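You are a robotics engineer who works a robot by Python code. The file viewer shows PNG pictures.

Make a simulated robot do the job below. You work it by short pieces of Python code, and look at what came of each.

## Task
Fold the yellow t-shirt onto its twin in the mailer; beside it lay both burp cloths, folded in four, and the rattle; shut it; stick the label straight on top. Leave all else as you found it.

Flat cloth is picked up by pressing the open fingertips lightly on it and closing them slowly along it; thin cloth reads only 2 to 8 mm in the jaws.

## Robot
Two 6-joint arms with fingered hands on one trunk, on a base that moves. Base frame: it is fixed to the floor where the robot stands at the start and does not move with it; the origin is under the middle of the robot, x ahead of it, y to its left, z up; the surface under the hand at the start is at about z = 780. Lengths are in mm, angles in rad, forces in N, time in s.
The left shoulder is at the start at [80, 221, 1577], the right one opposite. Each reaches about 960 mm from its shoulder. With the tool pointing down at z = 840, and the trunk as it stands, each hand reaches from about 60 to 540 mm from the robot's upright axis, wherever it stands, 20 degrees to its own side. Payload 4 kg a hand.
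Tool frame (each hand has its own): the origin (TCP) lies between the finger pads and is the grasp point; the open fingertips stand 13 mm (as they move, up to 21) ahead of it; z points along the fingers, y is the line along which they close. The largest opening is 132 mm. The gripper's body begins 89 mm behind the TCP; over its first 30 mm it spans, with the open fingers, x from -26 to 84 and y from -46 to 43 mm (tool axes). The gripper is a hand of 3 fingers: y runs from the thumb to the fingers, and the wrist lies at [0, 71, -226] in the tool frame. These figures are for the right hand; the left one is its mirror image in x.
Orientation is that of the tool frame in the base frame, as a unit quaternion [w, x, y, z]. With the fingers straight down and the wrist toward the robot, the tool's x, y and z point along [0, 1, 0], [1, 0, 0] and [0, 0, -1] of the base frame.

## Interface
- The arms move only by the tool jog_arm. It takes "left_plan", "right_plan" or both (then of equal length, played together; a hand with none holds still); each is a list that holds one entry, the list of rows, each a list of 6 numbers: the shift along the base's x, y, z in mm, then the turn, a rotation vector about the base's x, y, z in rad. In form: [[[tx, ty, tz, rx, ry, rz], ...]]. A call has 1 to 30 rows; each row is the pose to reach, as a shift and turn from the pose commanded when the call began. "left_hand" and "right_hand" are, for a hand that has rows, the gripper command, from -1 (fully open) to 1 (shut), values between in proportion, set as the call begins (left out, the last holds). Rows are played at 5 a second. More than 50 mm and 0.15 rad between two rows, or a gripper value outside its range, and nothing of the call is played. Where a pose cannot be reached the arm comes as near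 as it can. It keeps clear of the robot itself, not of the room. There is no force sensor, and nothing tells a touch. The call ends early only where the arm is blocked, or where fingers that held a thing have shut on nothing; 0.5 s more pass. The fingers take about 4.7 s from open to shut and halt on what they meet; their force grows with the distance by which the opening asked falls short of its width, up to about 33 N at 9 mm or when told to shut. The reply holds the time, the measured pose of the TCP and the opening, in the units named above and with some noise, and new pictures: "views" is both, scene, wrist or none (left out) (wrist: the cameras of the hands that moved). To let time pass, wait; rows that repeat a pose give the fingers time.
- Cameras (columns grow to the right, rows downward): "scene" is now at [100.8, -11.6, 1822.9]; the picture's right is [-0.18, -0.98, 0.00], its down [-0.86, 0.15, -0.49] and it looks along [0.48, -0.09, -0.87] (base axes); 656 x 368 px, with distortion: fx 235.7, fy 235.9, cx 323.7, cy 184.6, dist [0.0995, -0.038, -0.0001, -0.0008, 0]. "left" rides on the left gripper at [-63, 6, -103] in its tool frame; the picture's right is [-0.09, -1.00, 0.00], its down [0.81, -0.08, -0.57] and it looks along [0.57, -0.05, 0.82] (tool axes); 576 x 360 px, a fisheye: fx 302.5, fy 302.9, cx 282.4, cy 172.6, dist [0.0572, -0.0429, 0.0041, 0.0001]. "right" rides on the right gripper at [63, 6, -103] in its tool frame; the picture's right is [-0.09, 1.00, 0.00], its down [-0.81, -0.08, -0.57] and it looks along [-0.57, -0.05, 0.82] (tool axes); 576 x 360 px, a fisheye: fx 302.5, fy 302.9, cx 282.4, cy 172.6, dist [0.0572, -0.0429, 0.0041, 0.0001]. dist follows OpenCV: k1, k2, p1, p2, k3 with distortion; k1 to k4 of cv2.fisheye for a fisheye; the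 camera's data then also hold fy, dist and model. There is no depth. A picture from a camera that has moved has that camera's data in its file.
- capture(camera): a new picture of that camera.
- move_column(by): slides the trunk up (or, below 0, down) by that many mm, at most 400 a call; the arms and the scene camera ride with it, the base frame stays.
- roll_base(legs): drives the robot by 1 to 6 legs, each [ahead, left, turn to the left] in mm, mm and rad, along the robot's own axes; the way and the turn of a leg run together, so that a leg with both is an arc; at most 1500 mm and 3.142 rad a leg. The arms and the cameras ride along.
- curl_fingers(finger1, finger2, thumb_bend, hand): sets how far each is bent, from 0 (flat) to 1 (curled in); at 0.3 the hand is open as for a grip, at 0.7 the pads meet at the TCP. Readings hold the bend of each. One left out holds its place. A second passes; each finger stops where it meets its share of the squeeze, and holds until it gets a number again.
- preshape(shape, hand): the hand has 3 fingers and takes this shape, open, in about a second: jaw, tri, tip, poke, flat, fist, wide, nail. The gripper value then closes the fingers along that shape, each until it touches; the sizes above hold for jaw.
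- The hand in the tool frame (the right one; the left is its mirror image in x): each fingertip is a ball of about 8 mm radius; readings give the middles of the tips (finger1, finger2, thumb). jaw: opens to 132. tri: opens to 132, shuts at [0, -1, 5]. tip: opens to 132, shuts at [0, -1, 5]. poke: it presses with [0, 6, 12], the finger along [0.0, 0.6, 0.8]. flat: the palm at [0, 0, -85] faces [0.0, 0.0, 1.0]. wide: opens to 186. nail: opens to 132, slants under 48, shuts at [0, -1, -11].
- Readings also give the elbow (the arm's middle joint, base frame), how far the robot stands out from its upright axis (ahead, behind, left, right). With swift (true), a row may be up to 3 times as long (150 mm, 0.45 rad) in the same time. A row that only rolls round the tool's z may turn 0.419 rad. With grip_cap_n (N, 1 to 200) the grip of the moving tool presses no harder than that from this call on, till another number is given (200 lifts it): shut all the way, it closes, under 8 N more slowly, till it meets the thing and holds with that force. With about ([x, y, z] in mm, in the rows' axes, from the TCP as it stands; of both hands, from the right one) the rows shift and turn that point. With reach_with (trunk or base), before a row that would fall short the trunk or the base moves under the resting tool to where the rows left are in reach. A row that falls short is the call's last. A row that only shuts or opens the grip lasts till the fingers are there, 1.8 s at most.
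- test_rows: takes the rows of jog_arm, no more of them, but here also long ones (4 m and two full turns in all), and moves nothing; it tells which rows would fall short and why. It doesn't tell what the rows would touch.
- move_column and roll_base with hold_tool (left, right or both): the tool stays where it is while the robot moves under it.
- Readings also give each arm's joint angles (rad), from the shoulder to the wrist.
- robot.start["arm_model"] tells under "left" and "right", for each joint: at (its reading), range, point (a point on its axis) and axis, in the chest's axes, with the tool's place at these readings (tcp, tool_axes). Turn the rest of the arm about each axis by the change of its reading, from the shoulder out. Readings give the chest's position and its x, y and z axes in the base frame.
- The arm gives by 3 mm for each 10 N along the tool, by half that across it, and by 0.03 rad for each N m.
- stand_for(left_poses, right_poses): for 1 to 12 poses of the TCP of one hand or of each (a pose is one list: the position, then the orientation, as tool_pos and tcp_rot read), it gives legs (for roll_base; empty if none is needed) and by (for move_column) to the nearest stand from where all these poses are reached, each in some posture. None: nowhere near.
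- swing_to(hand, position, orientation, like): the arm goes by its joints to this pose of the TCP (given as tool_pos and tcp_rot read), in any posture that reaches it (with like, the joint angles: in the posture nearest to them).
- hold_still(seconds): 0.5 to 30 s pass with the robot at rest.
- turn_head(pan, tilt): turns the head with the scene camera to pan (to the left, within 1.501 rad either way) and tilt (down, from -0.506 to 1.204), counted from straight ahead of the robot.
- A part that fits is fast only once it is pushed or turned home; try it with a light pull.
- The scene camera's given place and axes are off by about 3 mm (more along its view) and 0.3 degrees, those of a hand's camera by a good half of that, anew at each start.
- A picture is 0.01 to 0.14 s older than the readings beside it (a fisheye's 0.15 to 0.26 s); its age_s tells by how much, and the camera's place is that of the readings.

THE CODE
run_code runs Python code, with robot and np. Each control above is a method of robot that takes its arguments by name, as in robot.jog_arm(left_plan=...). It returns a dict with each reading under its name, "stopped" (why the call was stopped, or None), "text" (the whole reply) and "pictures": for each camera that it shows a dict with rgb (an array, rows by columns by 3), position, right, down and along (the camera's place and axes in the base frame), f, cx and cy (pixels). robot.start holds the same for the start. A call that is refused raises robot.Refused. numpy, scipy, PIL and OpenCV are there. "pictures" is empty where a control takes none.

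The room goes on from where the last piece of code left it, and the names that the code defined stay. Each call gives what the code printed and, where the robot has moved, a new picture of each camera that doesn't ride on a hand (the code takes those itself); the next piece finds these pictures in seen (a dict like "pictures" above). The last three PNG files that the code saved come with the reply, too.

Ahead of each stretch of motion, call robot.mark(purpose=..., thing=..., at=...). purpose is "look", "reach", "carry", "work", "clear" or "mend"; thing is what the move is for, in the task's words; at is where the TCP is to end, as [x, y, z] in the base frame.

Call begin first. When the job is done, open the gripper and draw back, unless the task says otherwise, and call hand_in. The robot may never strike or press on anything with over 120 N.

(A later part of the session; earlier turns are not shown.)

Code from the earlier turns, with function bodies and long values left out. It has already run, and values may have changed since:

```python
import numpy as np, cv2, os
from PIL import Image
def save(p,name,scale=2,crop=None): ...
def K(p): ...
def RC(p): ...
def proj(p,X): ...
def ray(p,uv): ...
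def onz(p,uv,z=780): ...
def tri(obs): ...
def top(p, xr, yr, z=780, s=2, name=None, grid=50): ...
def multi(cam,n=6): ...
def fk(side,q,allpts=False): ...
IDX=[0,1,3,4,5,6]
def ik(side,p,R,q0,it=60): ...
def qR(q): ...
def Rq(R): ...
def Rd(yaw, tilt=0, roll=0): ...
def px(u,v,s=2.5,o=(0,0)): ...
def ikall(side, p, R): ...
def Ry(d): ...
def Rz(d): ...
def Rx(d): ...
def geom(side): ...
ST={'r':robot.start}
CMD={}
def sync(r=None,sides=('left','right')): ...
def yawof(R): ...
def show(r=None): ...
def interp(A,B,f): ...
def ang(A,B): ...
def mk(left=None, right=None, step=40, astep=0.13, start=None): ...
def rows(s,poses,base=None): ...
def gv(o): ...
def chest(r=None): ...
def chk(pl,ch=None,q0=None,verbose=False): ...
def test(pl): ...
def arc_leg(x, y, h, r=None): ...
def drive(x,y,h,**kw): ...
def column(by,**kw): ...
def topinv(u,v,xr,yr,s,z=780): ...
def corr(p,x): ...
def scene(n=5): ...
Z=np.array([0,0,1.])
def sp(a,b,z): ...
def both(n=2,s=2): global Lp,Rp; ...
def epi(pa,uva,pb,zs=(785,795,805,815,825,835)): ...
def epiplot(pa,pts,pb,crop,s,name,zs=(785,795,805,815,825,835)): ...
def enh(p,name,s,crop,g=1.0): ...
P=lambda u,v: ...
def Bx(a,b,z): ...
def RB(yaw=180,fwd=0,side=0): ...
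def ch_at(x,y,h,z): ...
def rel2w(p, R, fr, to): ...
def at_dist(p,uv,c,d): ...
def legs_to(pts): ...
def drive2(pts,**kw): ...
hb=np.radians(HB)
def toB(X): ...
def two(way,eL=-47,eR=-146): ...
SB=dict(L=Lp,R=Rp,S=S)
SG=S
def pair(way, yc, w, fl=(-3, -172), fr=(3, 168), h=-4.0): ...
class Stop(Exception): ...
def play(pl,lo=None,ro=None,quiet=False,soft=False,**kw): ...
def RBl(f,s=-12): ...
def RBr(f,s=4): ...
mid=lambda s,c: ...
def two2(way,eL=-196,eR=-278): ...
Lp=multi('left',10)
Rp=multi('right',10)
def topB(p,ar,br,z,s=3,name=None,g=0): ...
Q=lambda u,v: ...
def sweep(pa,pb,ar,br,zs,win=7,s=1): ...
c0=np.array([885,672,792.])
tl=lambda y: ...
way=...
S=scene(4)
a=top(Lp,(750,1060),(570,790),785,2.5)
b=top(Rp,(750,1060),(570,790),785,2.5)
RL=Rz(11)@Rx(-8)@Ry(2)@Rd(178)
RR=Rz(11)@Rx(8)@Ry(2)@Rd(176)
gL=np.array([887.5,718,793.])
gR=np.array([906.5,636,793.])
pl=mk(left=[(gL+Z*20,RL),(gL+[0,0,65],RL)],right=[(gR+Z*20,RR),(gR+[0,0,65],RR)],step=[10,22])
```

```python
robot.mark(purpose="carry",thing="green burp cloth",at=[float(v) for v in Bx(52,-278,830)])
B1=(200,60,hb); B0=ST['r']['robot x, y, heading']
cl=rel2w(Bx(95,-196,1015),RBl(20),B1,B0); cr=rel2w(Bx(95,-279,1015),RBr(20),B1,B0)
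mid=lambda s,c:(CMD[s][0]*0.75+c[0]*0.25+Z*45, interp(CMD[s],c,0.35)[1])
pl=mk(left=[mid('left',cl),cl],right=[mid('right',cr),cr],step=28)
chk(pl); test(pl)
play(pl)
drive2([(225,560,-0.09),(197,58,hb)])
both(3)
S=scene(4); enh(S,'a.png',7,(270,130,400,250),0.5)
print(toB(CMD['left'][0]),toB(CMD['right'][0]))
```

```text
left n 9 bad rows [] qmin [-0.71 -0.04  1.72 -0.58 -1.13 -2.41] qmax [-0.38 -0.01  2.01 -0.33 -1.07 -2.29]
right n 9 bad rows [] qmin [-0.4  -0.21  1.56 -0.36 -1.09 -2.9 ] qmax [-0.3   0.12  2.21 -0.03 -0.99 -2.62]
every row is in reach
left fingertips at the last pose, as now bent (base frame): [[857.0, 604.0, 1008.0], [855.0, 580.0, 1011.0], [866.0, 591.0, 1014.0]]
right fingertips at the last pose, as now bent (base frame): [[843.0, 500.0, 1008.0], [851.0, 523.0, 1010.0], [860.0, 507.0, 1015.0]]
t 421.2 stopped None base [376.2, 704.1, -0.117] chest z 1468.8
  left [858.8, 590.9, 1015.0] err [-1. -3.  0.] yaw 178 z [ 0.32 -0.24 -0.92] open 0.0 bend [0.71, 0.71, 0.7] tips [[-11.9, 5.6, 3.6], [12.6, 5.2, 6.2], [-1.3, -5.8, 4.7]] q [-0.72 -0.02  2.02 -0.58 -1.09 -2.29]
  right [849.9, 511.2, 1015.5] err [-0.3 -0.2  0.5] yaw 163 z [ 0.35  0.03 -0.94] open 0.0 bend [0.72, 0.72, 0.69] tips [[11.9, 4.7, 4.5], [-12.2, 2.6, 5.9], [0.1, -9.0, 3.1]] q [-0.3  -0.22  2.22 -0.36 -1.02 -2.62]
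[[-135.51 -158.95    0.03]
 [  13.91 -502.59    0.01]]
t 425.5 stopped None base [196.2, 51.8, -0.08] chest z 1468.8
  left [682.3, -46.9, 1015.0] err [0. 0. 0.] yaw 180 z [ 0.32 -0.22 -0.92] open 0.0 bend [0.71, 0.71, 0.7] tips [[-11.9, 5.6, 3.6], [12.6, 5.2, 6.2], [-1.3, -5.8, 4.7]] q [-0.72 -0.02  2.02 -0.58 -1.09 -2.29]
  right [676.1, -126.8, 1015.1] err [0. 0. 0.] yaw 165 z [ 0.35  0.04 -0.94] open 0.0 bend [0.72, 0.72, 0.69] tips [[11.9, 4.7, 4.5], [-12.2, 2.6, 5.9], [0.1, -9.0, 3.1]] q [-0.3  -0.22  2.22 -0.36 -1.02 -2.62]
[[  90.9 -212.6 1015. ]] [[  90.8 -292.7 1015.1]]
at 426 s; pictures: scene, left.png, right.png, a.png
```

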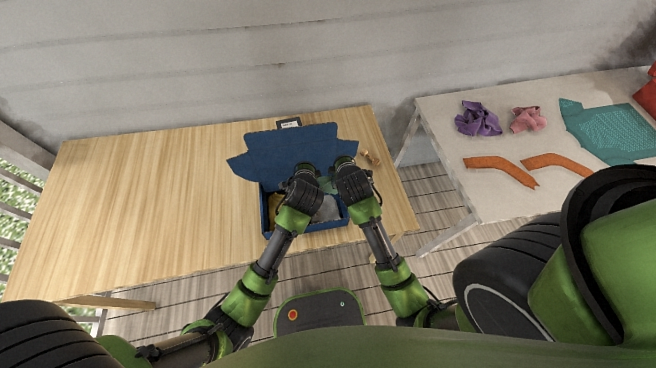

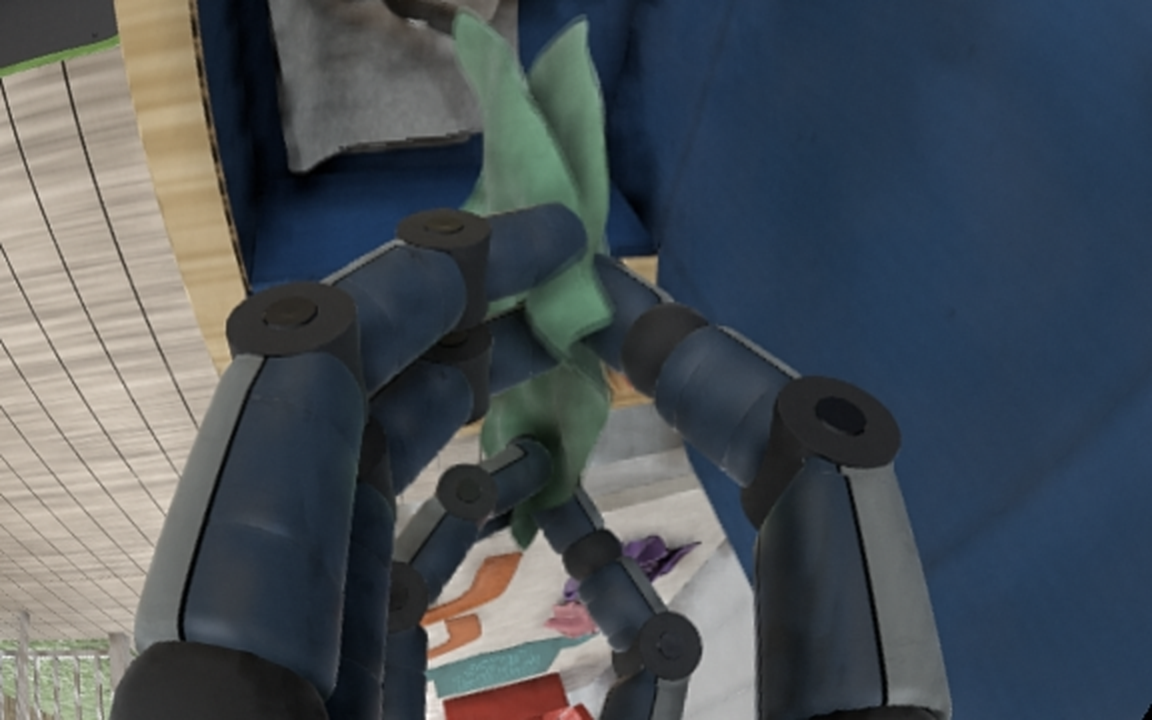

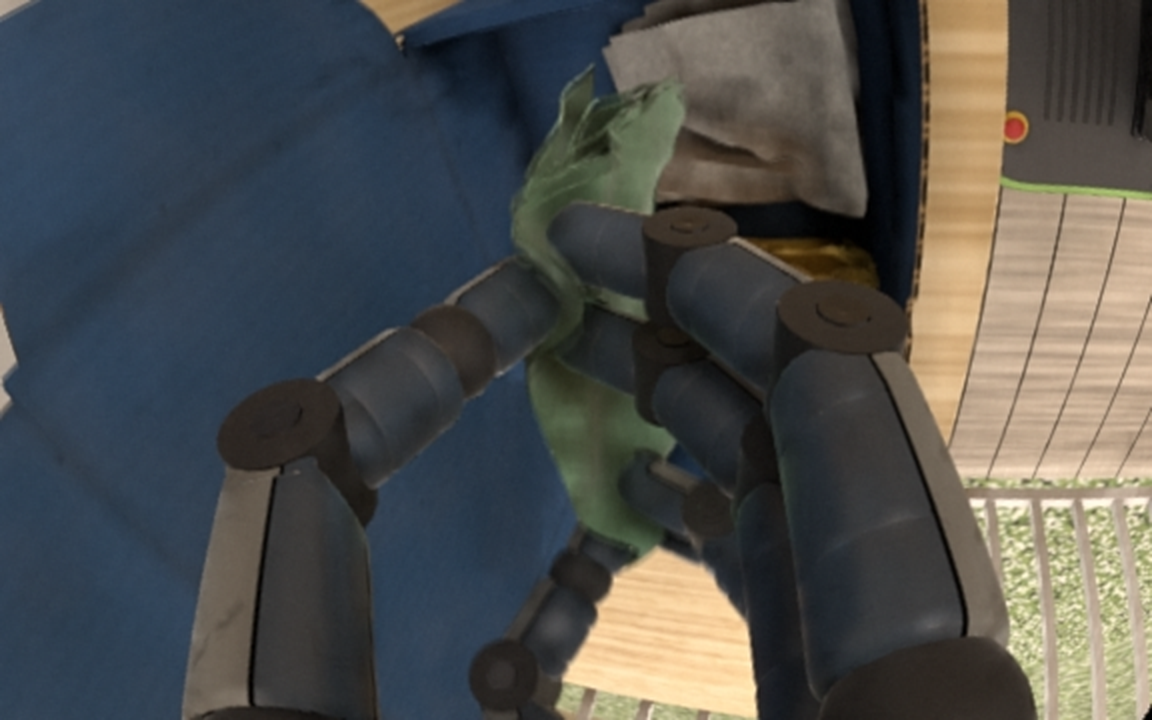

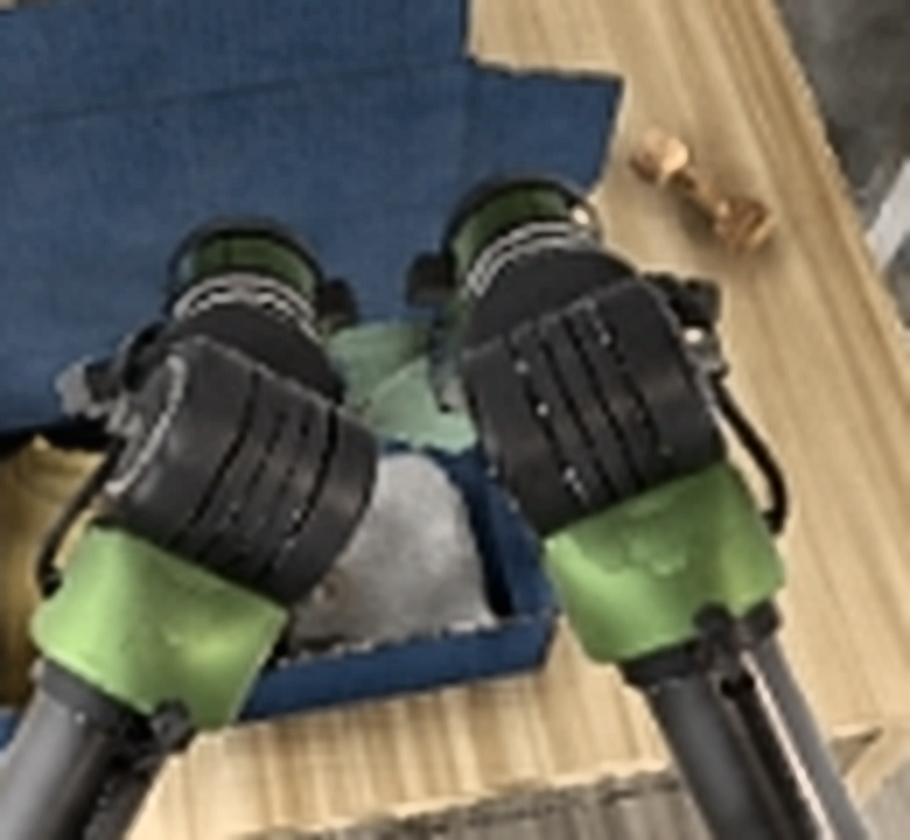

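```python
cL=CMD['left'][0]; cR=CMD['right'][0]
for d in (105,):
    print(d,'L near',toB(cL+at_dist(Lp,P(460,14),cL,d)),'L far',toB(cL+at_dist(Lp,P(584,17),cL,d)),'R near',toB(cR+at_dist(Rp,P(680,82),cR,d)),'R far',toB(cR+at_dist(Rp,P(592,65),cR,d)))
print('BR top',toB(onz(Rp,[P(403,48)],868)),'front',toB(onz(Rp,[P(925,20),P(922,200)],868)),toB(onz(Lp,[P(195,20),P(250,290)],868)))
print('grey',toB(onz(Rp,[P(603,50),P(866,214)],797)),toB(onz(Lp,[P(295,172)],797)))
pl=mk(**two2([(120,972,27),(138,922,30)],eL=-204,eR=-286),step=22)
chk(pl); test(pl)
play(pl)
both()
```

```text
105 L near [[  86.4 -180.8  915. ]] L far [[ 123.4 -179.   921. ]] R near [[  85.3 -299.1  910.1]] R far [[ 112.1 -309.1  914.1]]
BR top [[ 212.8 -323.5  868. ]] front [[  -1.3 -305.2  868. ]
 [  -0.7 -230.5  868. ]] [[  -0.7 -190.8  868. ]
 [   0.9 -320.   868. ]]
grey [[ 146.3 -287.5  797. ]
 [  16.9 -183.4  797. ]] [[  24.2 -301.4  797. ]]
left n 6 bad rows [] qmin [-0.7  -0.05  1.67 -0.94 -1.01 -2.23] qmax [-0.67 -0.03  1.96 -0.62 -0.71 -1.87]
right n 6 bad rows [] qmin [-0.33 -0.22  1.85 -0.71 -0.93 -2.58] qmax [-0.31 -0.2   2.16 -0.41 -0.58 -2.25]
every row is in reach
left fingertips at the last pose, as now bent (base frame): [[728.0, -29.0, 914.0], [727.0, -53.0, 917.0], [737.0, -40.0, 922.0]]
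right fingertips at the last pose, as now bent (base frame): [[719.0, -132.0, 915.0], [726.0, -109.0, 917.0], [732.0, -123.0, 924.0]]
t 428.3 stopped None base [195.4, 52.0, -0.08] chest z 1468.8
  left [730.1, -40.2, 922.1] err [0.2 1.8 0.1] yaw -177 z [ 0.48 -0.24 -0.84] open 0.0 bend [0.71, 0.71, 0.7] tips [[-11.9, 5.6, 3.6], [12.6, 5.2, 6.2], [-1.3, -5.8, 4.7]] q [-0.68 -0.04  1.68 -0.94 -0.72 -1.87]
  right [723.4, -118.9, 922.7] err [-0.3  4.8  0.7] yaw 165 z [ 0.5   0.01 -0.86] open 0.0 bend [0.72, 0.72, 0.69] tips [[11.9, 4.7, 4.5], [-12.2, 2.6, 5.9], [0.1, -9.0, 3.1]] q [-0.32 -0.22  1.87 -0.7  -0.58 -2.26]
at 428 s; pictures: scene, left.png, right.png
```

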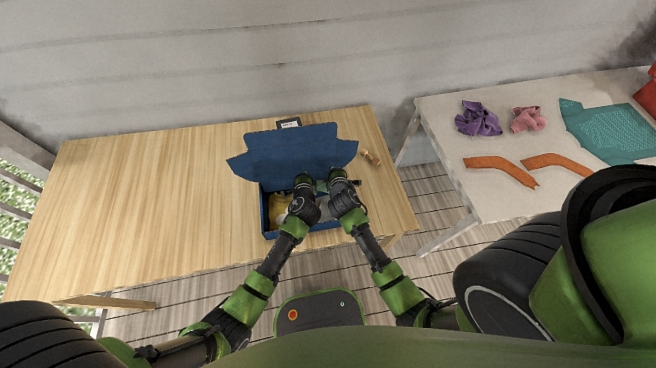

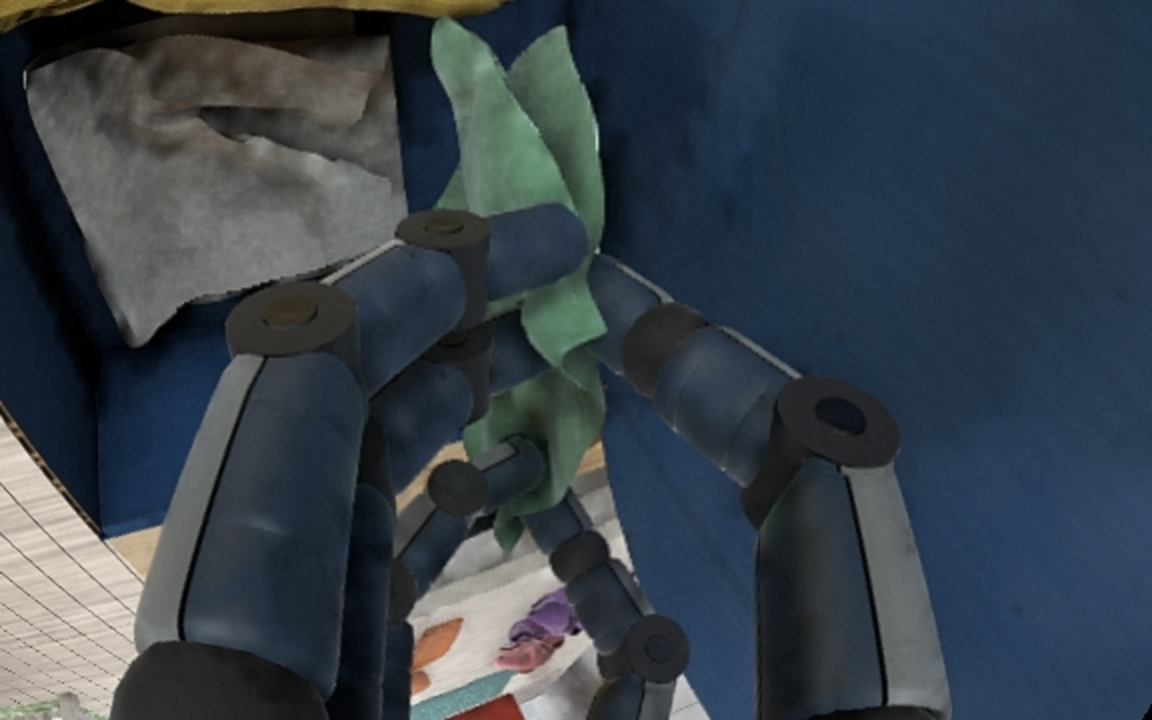

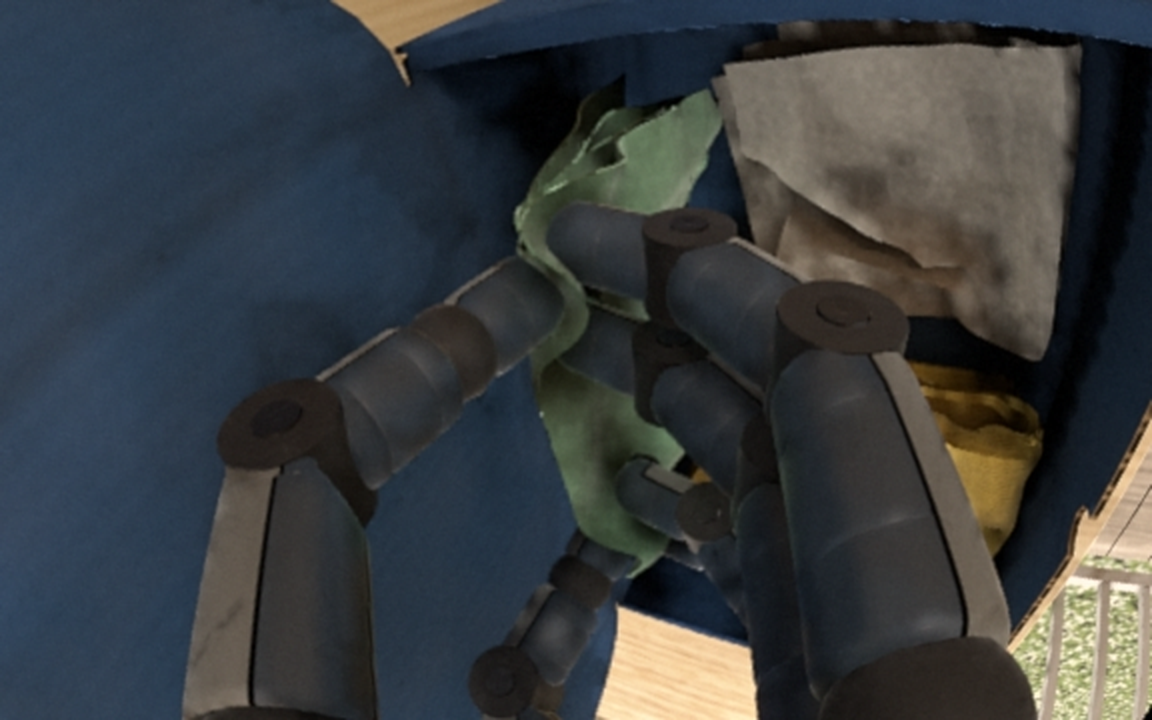

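```python
pl=mk(**two2([(130,902,28),(100,873,15),(73,848,-4),(51,830,-18)],eL=-200.5,eR=-283.5),step=14,astep=0.09)
chk(pl); test(pl)
play(pl)
both()
S=scene(4); enh(S,'a.png',7,(270,130,400,250),0.5)
```

```text
left n 12 bad rows [] qmin [-0.68 -0.04  1.4  -0.94 -1.11 -2.58] qmax [-0.51  0.15  1.65 -0.   -0.7  -1.86]
right n 12 bad rows [] qmin [-0.31 -0.21  1.57 -0.7  -1.24 -2.76] qmax [-0.23  0.03  1.83 -0.13 -0.57 -2.25]
every row is in reach
left fingertips at the last pose, as now bent (base frame): [[638.0, -18.0, 825.0], [636.0, -41.0, 829.0], [648.0, -31.0, 825.0]]
right fingertips at the last pose, as now bent (base frame): [[628.0, -122.0, 828.0], [635.0, -99.0, 826.0], [644.0, -113.0, 825.0]]
t 431.5 stopped None base [195.4, 52.0, -0.08] chest z 1468.8
  left [643.3, -29.9, 830.3] err [-0.2  1.9  0.3] yaw 171 z [-0.32 -0.19 -0.93] open 0.0 bend [0.72, 0.71, 0.7] tips [[-11.9, 5.6, 3.6], [12.6, 5.2, 6.2], [-1.3, -5.8, 4.7]] q [-0.51  0.13  1.43 -0.   -1.12 -2.58]
  right [637.6, -110.2, 830.9] err [0.5 4.4 0.9] yaw 168 z [-0.3   0.07 -0.95] open 0.0 bend [0.72, 0.72, 0.69] tips [[11.6, 3.9, 4.0], [-12.2, 2.6, 5.9], [0.1, -9.0, 3.1]] q [-0.25  0.02  1.59 -0.13 -1.25 -2.75]
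at 432 s; pictures: scene, left.png, right.png, a.png
```

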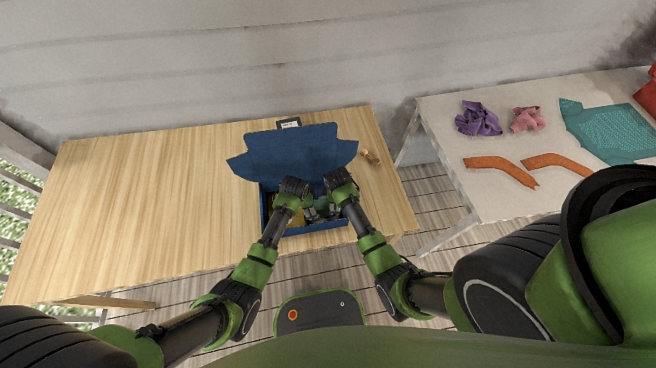

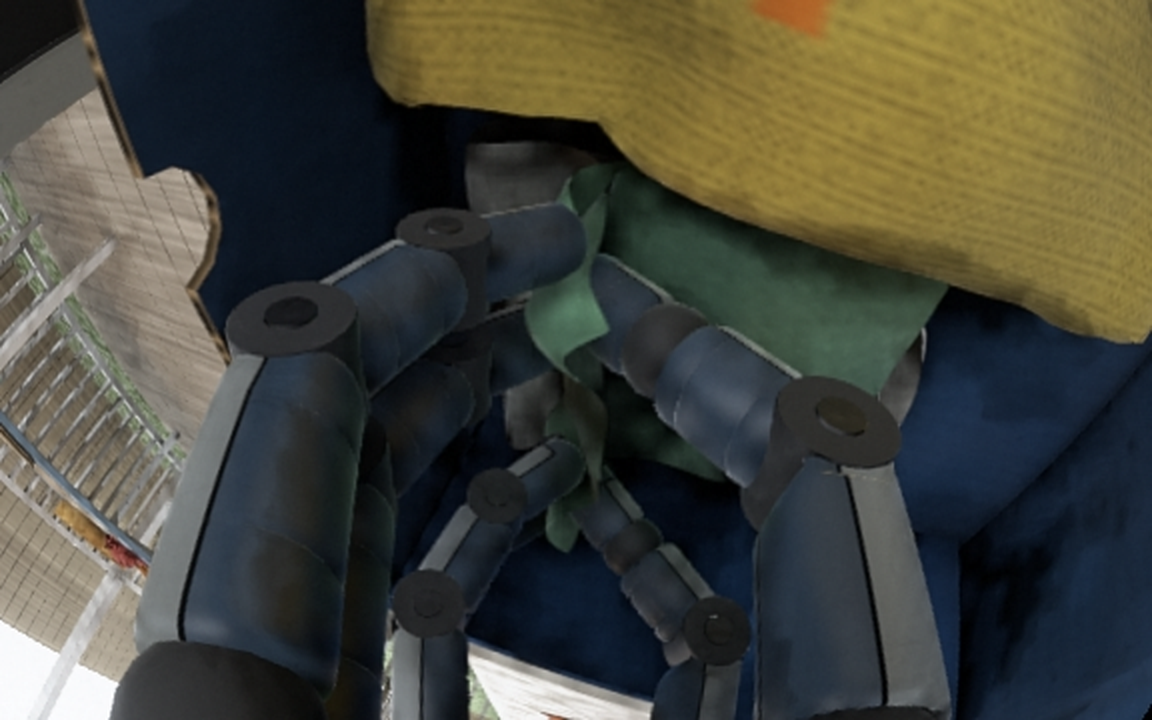

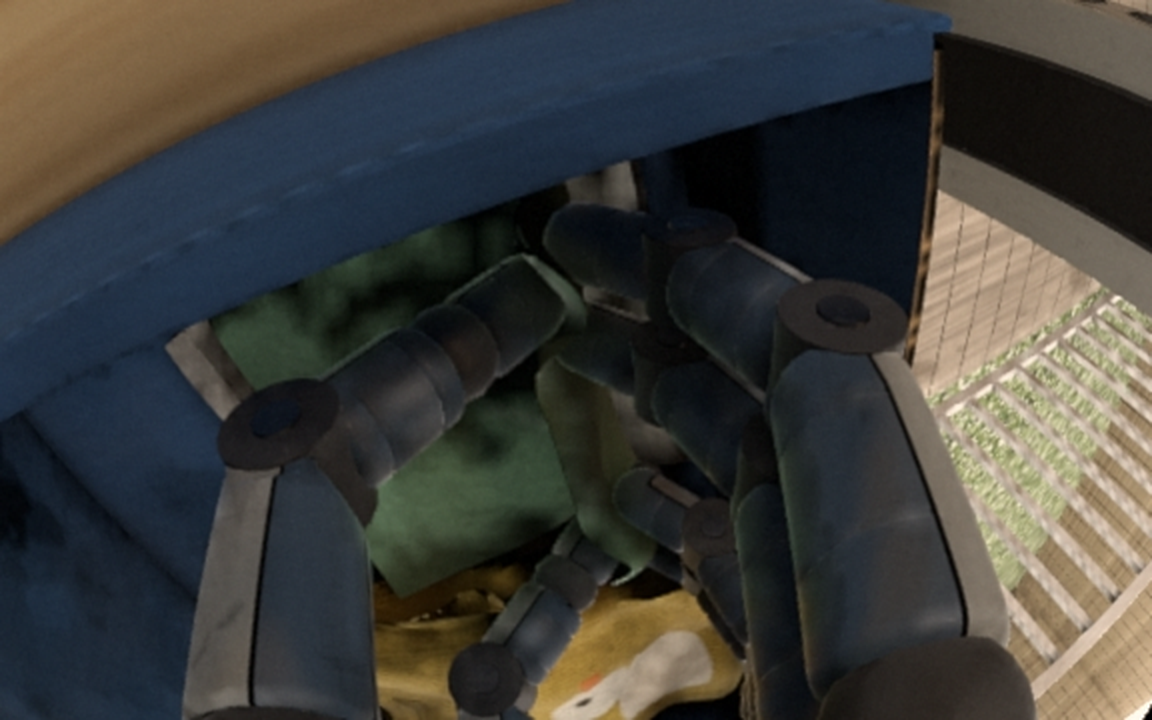

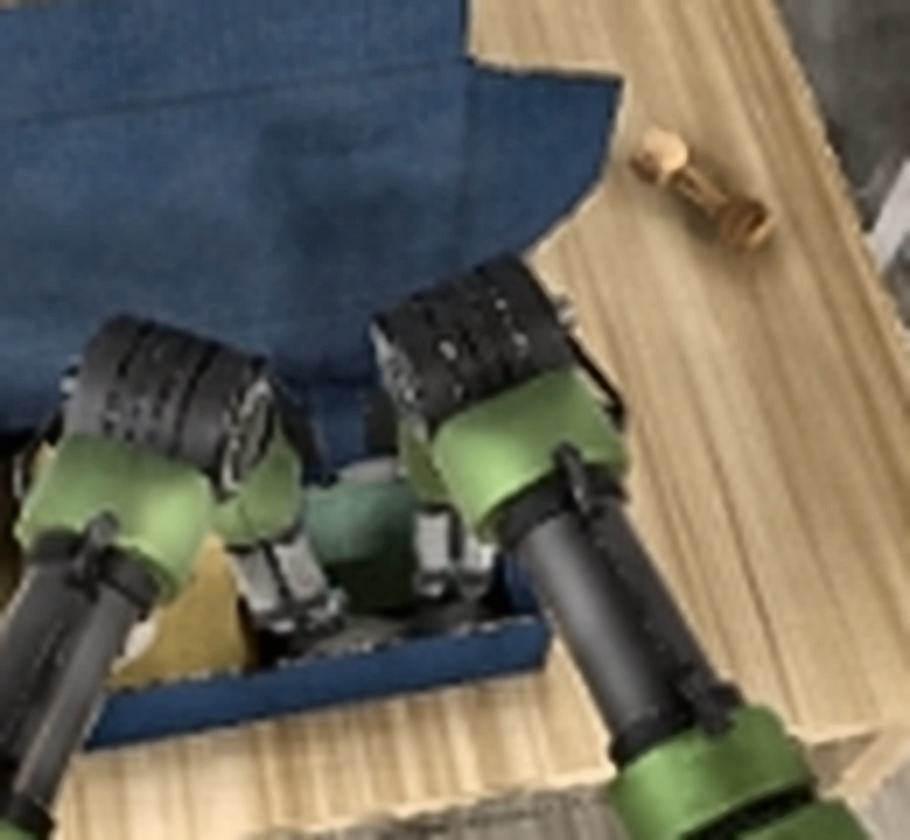

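```python
robot.mark(purpose="clear",thing="green burp cloth",at=[float(v) for v in Bx(30,-279,905)])
pl=mk(**two2([(50,831,-27),(38,834,-32),(35,858,-30),(30,905,-22)],eL=-200.5,eR=-283.5),step=[2,2.5,10,20],astep=0.09)
chk(pl)
play(pl,lo=28,ro=28,soft=True)
pl=mk(left=[(Bx(10,-110,955),RB(-178,-5,-12))],right=[(Bx(20,-330,955),RB(164,-5,8))],step=35)
chk(pl); play(pl,soft=True)
both(4)
S=scene(8); enh(S,'a.png',7,(250,135,390,250),0.5)
```

```text
left n 13 bad rows [] qmin [-0.52  0.13  1.24  0.03 -1.39 -2.68] qmax [-0.47  0.27  1.64  0.14 -1.16 -2.58]
right n 13 bad rows [] qmin [-0.23  0.02  1.42 -0.11 -1.52 -2.81] qmax [-0.21  0.14  1.8  -0.07 -1.31 -2.78]
t 435.6 stopped None base [195.4, 52.0, -0.08] chest z 1468.8
  left [622.1, -27.6, 905.1] err [-0.4  2.6  0.1] yaw 170 z [-0.39 -0.18 -0.9 ] open 29.5 bend [0.61, 0.61, 0.61] tips [[-11.4, 22.1, 5.5], [11.9, 21.9, 5.1], [-0.2, -22.9, 3.6]] q [-0.52  0.12  1.66  0.04 -1.4  -2.58]
  right [616.1, -110.2, 905.1] err [-0.1  2.8  0.1] yaw 168 z [-0.37  0.08 -0.93] open 27.5 bend [0.61, 0.62, 0.62] tips [[11.5, 21.5, 5.2], [-11.5, 21.7, 5.7], [-0.2, -22.2, 3.7]] q [-0.24  0.01  1.81 -0.11 -1.53 -2.78]
left n 4 bad rows [] qmin [-0.5  -0.15  1.77 -0.11 -1.39 -2.61] qmax [-0.43  0.06  2.1  -0.01 -1.32 -2.58]
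right n 4 bad rows [] qmin [-0.21 -0.19  1.89 -0.12 -1.5  -2.78] qmax [-0.11 -0.04  2.14 -0.11 -1.38 -2.74]
t 436.9 stopped None base [195.3, 52.0, -0.08] chest z 1468.8
  left [608.9, 64.3, 955.6] err [-0.6  2.7  0.6] yaw 176 z [-0.1  -0.21 -0.97] open 29.5 bend [0.61, 0.61, 0.61] tips [[-11.4, 22.1, 5.5], [11.9, 21.9, 5.1], [-0.2, -22.9, 3.6]] q [-0.42 -0.17  2.11 -0.1  -1.31 -2.62]
  right [602.0, -155.8, 956.1] err [-0.6  2.8  1.1] yaw 160 z [-0.08  0.15 -0.99] open 27.5 bend [0.61, 0.62, 0.62] tips [[11.5, 21.5, 5.2], [-11.5, 21.7, 5.7], [-0.2, -22.2, 3.7]] q [-0.12 -0.19  2.15 -0.12 -1.38 -2.73]
at 437 s; pictures: scene, left.png, right.png, a.png
```

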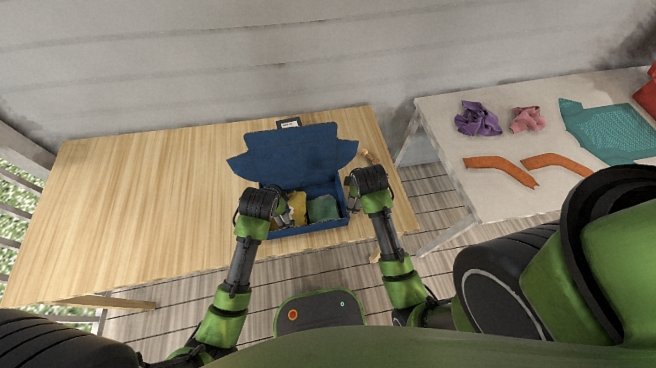

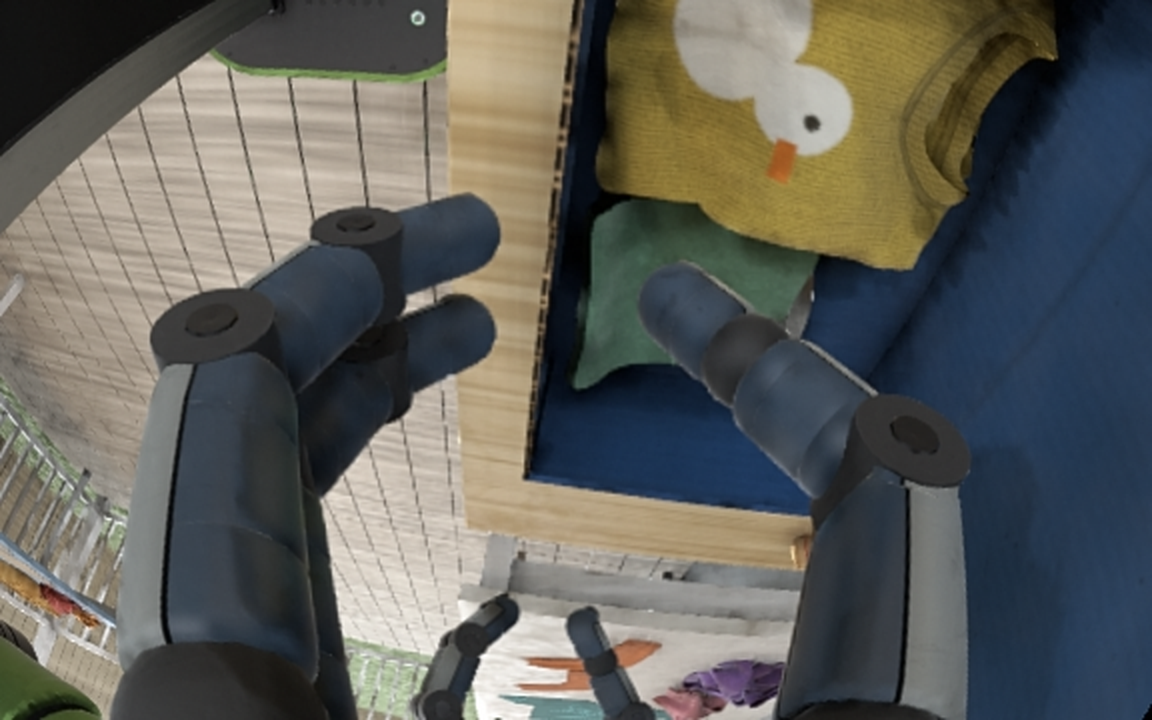

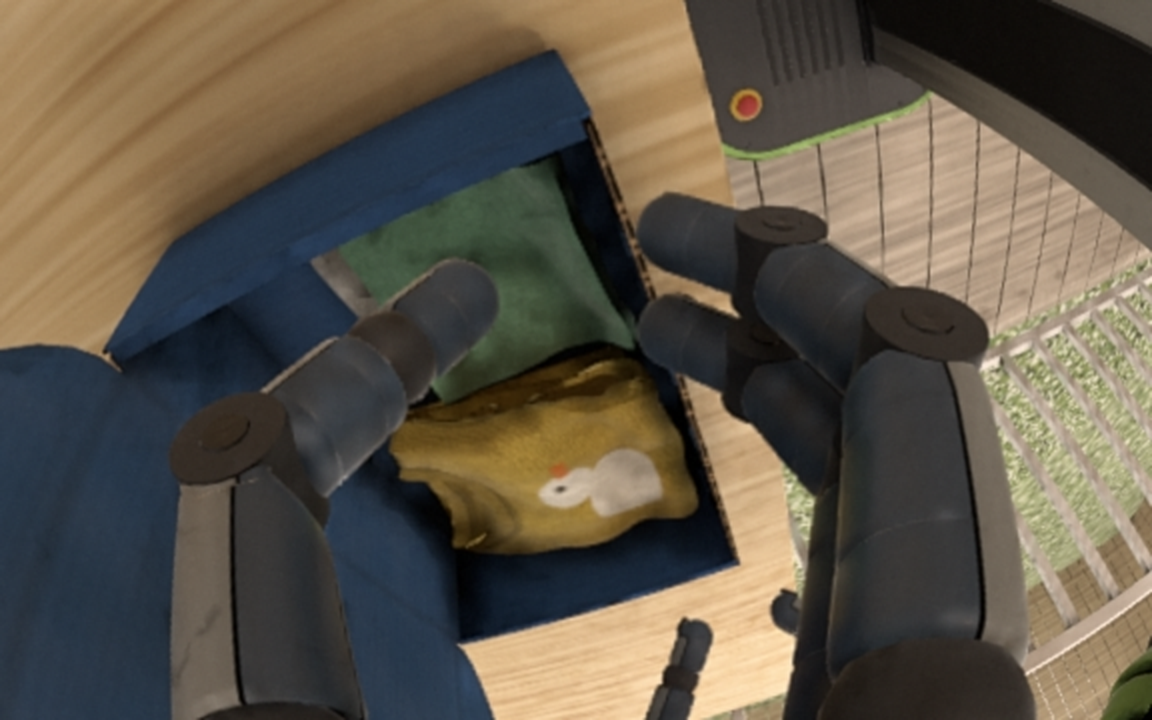

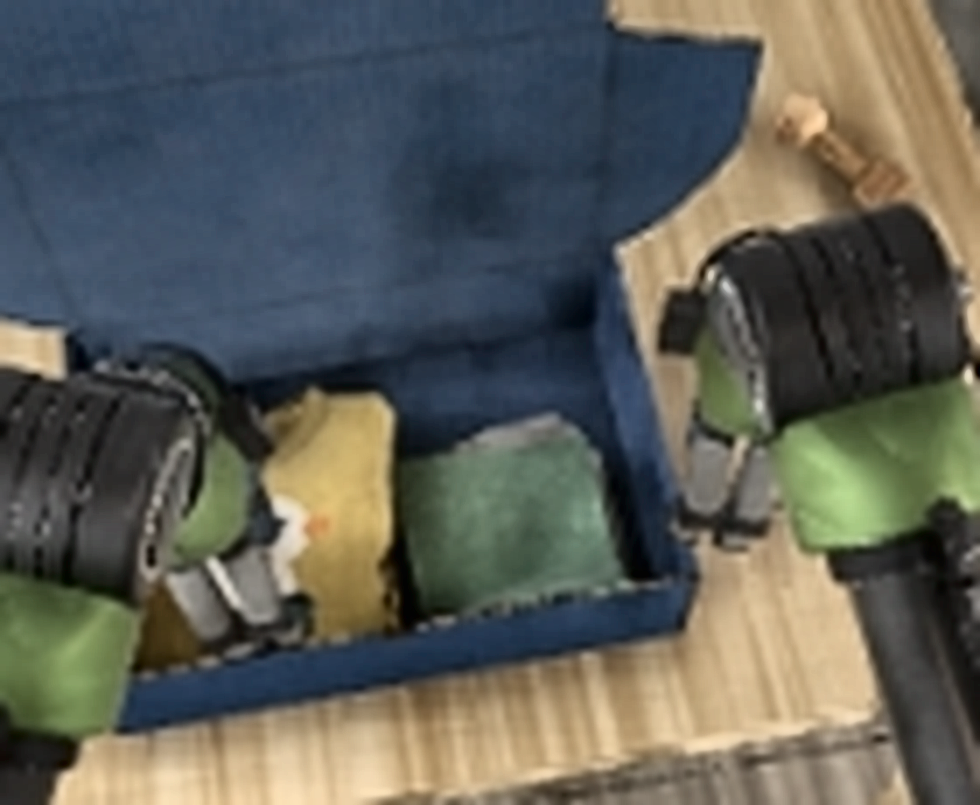

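```python
S=scene(12)
enh(S,'a.png',14,(345,135,395,180),0.3)
top(S,(780,990),(-460,-250),798,4,'b.png')
Q=lambda u,v:px(u,v,7,(250,135))
S0=SB['S']
print(S['position'],S0['position'],SG['position'])
save(S,'c.png',6,(215,105,375,245))
```

```text
[ 290.67487275   28.76610525 1707.03793096] [ 300.69396073   86.67530247 1707.03793096] [ 290.74934875  625.29767541 1707.03943354]
at 437 s; pictures: a.png, b.png, c.png
```

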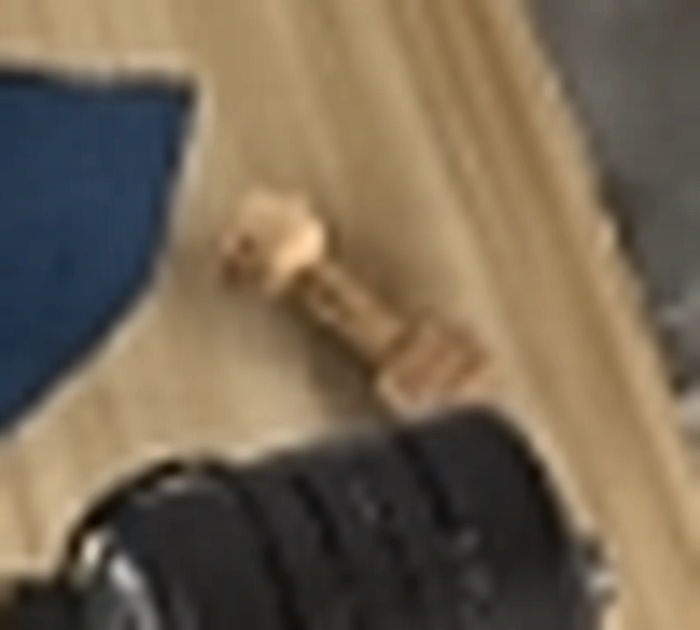

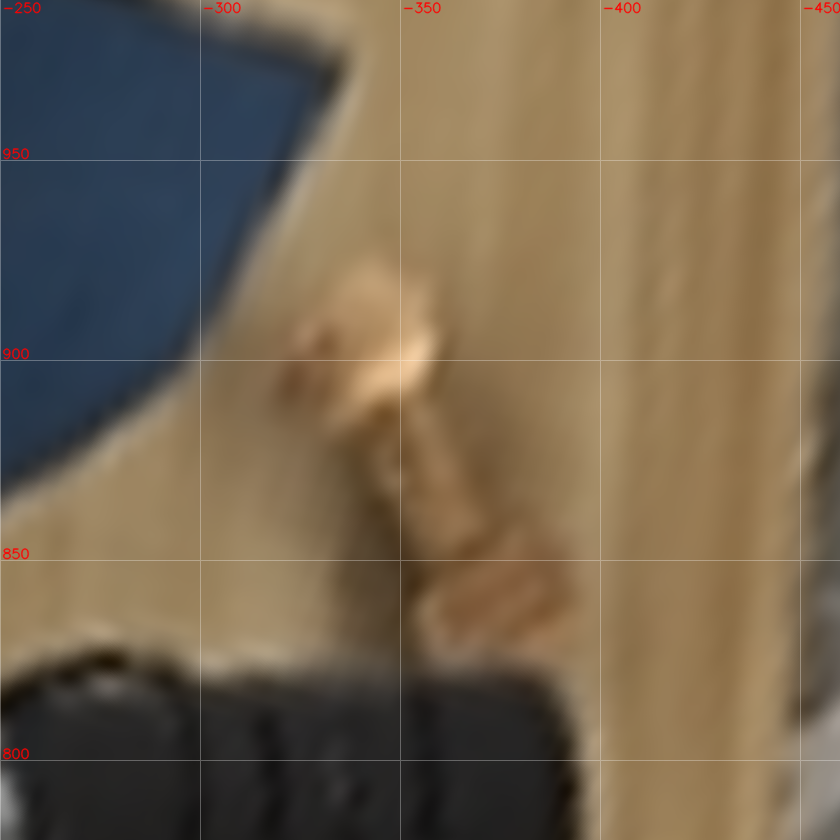

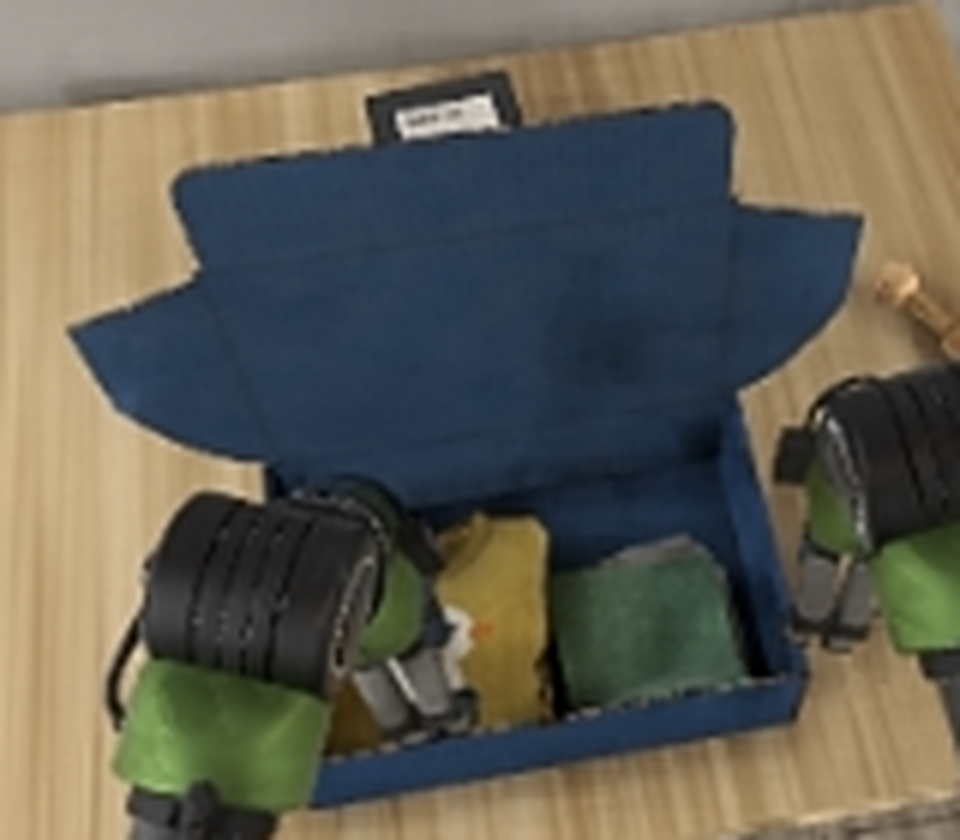

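```python
def armpts(side,p,R,ch=None,q0=None):
    c,Rc=ch or chest(); q,e=ik(side,Rc.T@(p-c),Rc.T@R,q0 if q0 is not None else ST['r'][side+'_joint angles'],80)
    P_,RT,pts,axs=fk(side,q,True)
    return q,e,[np.round(Rc@x+c) for x in (pts[1],pts[3],pts[4],pts[5],pts[6],P_)]
def segd(a,b,X):
    a,b=np.array(a,float),np.array(b,float); t=np.clip((X-a)@(b-a)/((b-a)@(b-a)),0,1); return np.linalg.norm(X-(a+t[:,None]*(b-a)),axis=1).min()
wingR=np.array([[789,-238,z] for z in range(955,1045,10)]+[[790,-155,z] for z in range(880,1155,10)]+[[790,-200,910],[790,-200,1062]],float)
ax=24
for base in (None,(215,-60,-0.08),(250,-100,-0.08)):
  ch=ch_at(*base,1468.8) if base else None
  for lean in (0,12,22):
    R=Rz(ax)@Rx(lean)@Rd(90)
    for z in (801,900):
        q,e,P_=armpts('right',np.array([872,-357,z]),R,ch)
        print(base,lean,z,'e %.3f'%e,np.round(q[IDX],2),'elbow',P_[1],'wrist',P_[3],'d fore %.0f hand %.0f'%(segd(P_[2],P_[3],wingR),segd(P_[3],P_[5],wingR)))
```

```text
None 0 801 e 0.104 [ 0.12  0.76  0.35 -0.74 -0.82 -1.77] elbow [ 535. -232. 1225.] wrist [ 820. -288. 1042.] d fore 49 hand 59
None 0 900 e 0.000 [ 0.11  0.68  0.77 -0.63 -1.1  -1.99] elbow [ 514. -227. 1203.] wrist [ 843. -292. 1126.] d fore 106 hand 99
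None 12 801 e 0.162 [ 0.18  0.8   0.35 -0.44 -0.87 -2.03] elbow [ 538. -251. 1235.] wrist [ 825. -327. 1061.] d fore 90 hand 97
None 12 900 e 0.001 [ 0.18  0.85  0.49 -0.43 -1.06 -2.09] elbow [ 549. -254. 1250.] wrist [ 863. -337. 1135.] d fore 142 hand 132
None 22 801 e 0.223 [ 0.23  0.82  0.35 -0.24 -0.95 -2.19] elbow [ 538. -266. 1240.] wrist [ 824. -356. 1072.] d fore 119 hand 112
None 22 900 e 0.060 [ 0.23  0.93  0.35 -0.26 -1.08 -2.2 ] elbow [ 561. -274. 1276.] wrist [ 864. -369. 1143.] d fore 169 hand 136
(215, -60, -0.08) 0 801 e 0.001 [-0.07  0.74  0.36 -0.81 -0.94 -1.56] elbow [ 557. -289. 1217.] wrist [ 843. -292. 1027.] d fore 56 hand 76
(215, -60, -0.08) 0 900 e 0.000 [-0.07  0.54  1.02 -0.65 -1.29 -1.9 ] elbow [ 502. -289. 1167.] wrist [ 843. -292. 1126.] d fore 106 hand 99
(215, -60, -0.08) 12 801 e 0.042 [ 0.01  0.77  0.35 -0.52 -0.94 -1.81] elbow [ 563. -311. 1226.] wrist [ 853. -336. 1043.] d fore 100 hand 117
(215, -60, -0.08) 12 900 e 0.001 [ 0.01  0.62  0.92 -0.44 -1.31 -2.01] elbow [ 524. -308. 1185.] wrist [ 863. -337. 1136.] d fore 139 hand 132
(215, -60, -0.08) 22 801 e 0.096 [ 0.06  0.78  0.35 -0.3  -0.98 -1.99] elbow [ 565. -328. 1230.] wrist [ 856. -371. 1052.] d fore 132 hand 140
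(215, -60, -0.08) 22 900 e 0.000 [ 0.06  0.71  0.75 -0.27 -1.3  -2.08] elbow [ 547. -326. 1210.] wrist [ 880. -374. 1136.] d fore 165 hand 149
(250, -100, -0.08) 0 801 e 0.000 [-0.14  0.51  0.77 -0.73 -1.12 -1.65] elbow [ 527. -313. 1160.] wrist [ 843. -292. 1027.] d fore 58 hand 76
(250, -100, -0.08) 0 900 e 0.000 [-0.14  0.43  1.2  -0.66 -1.39 -1.88] elbow [ 500. -314. 1143.] wrist [ 843. -292. 1126.] d fore 105 hand 99
(250, -100, -0.08) 12 801 e 0.001 [-0.06  0.58  0.68 -0.5  -1.1  -1.81] elbow [ 548. -331. 1176.] wrist [ 863. -337. 1037.] d fore 101 hand 124
(250, -100, -0.08) 12 900 e 0.000 [-0.06  0.49  1.14 -0.45 -1.42 -1.99] elbow [ 520. -330. 1155.] wrist [ 863. -337. 1135.] d fore 137 hand 132
(250, -100, -0.08) 22 801 e 0.001 [ 0.    0.7   0.46 -0.32 -1.03 -1.92] elbow [ 582. -349. 1208.] wrist [ 879. -374. 1037.] d fore 135 hand 156
(250, -100, -0.08) 22 900 e 0.000 [ 0.    0.55  1.04 -0.28 -1.43 -2.06] elbow [ 538. -346. 1169.] wrist [ 880. -374. 1136.] d fore 162 hand 149
at 437 s; pictures: none, as the robot has not moved
```

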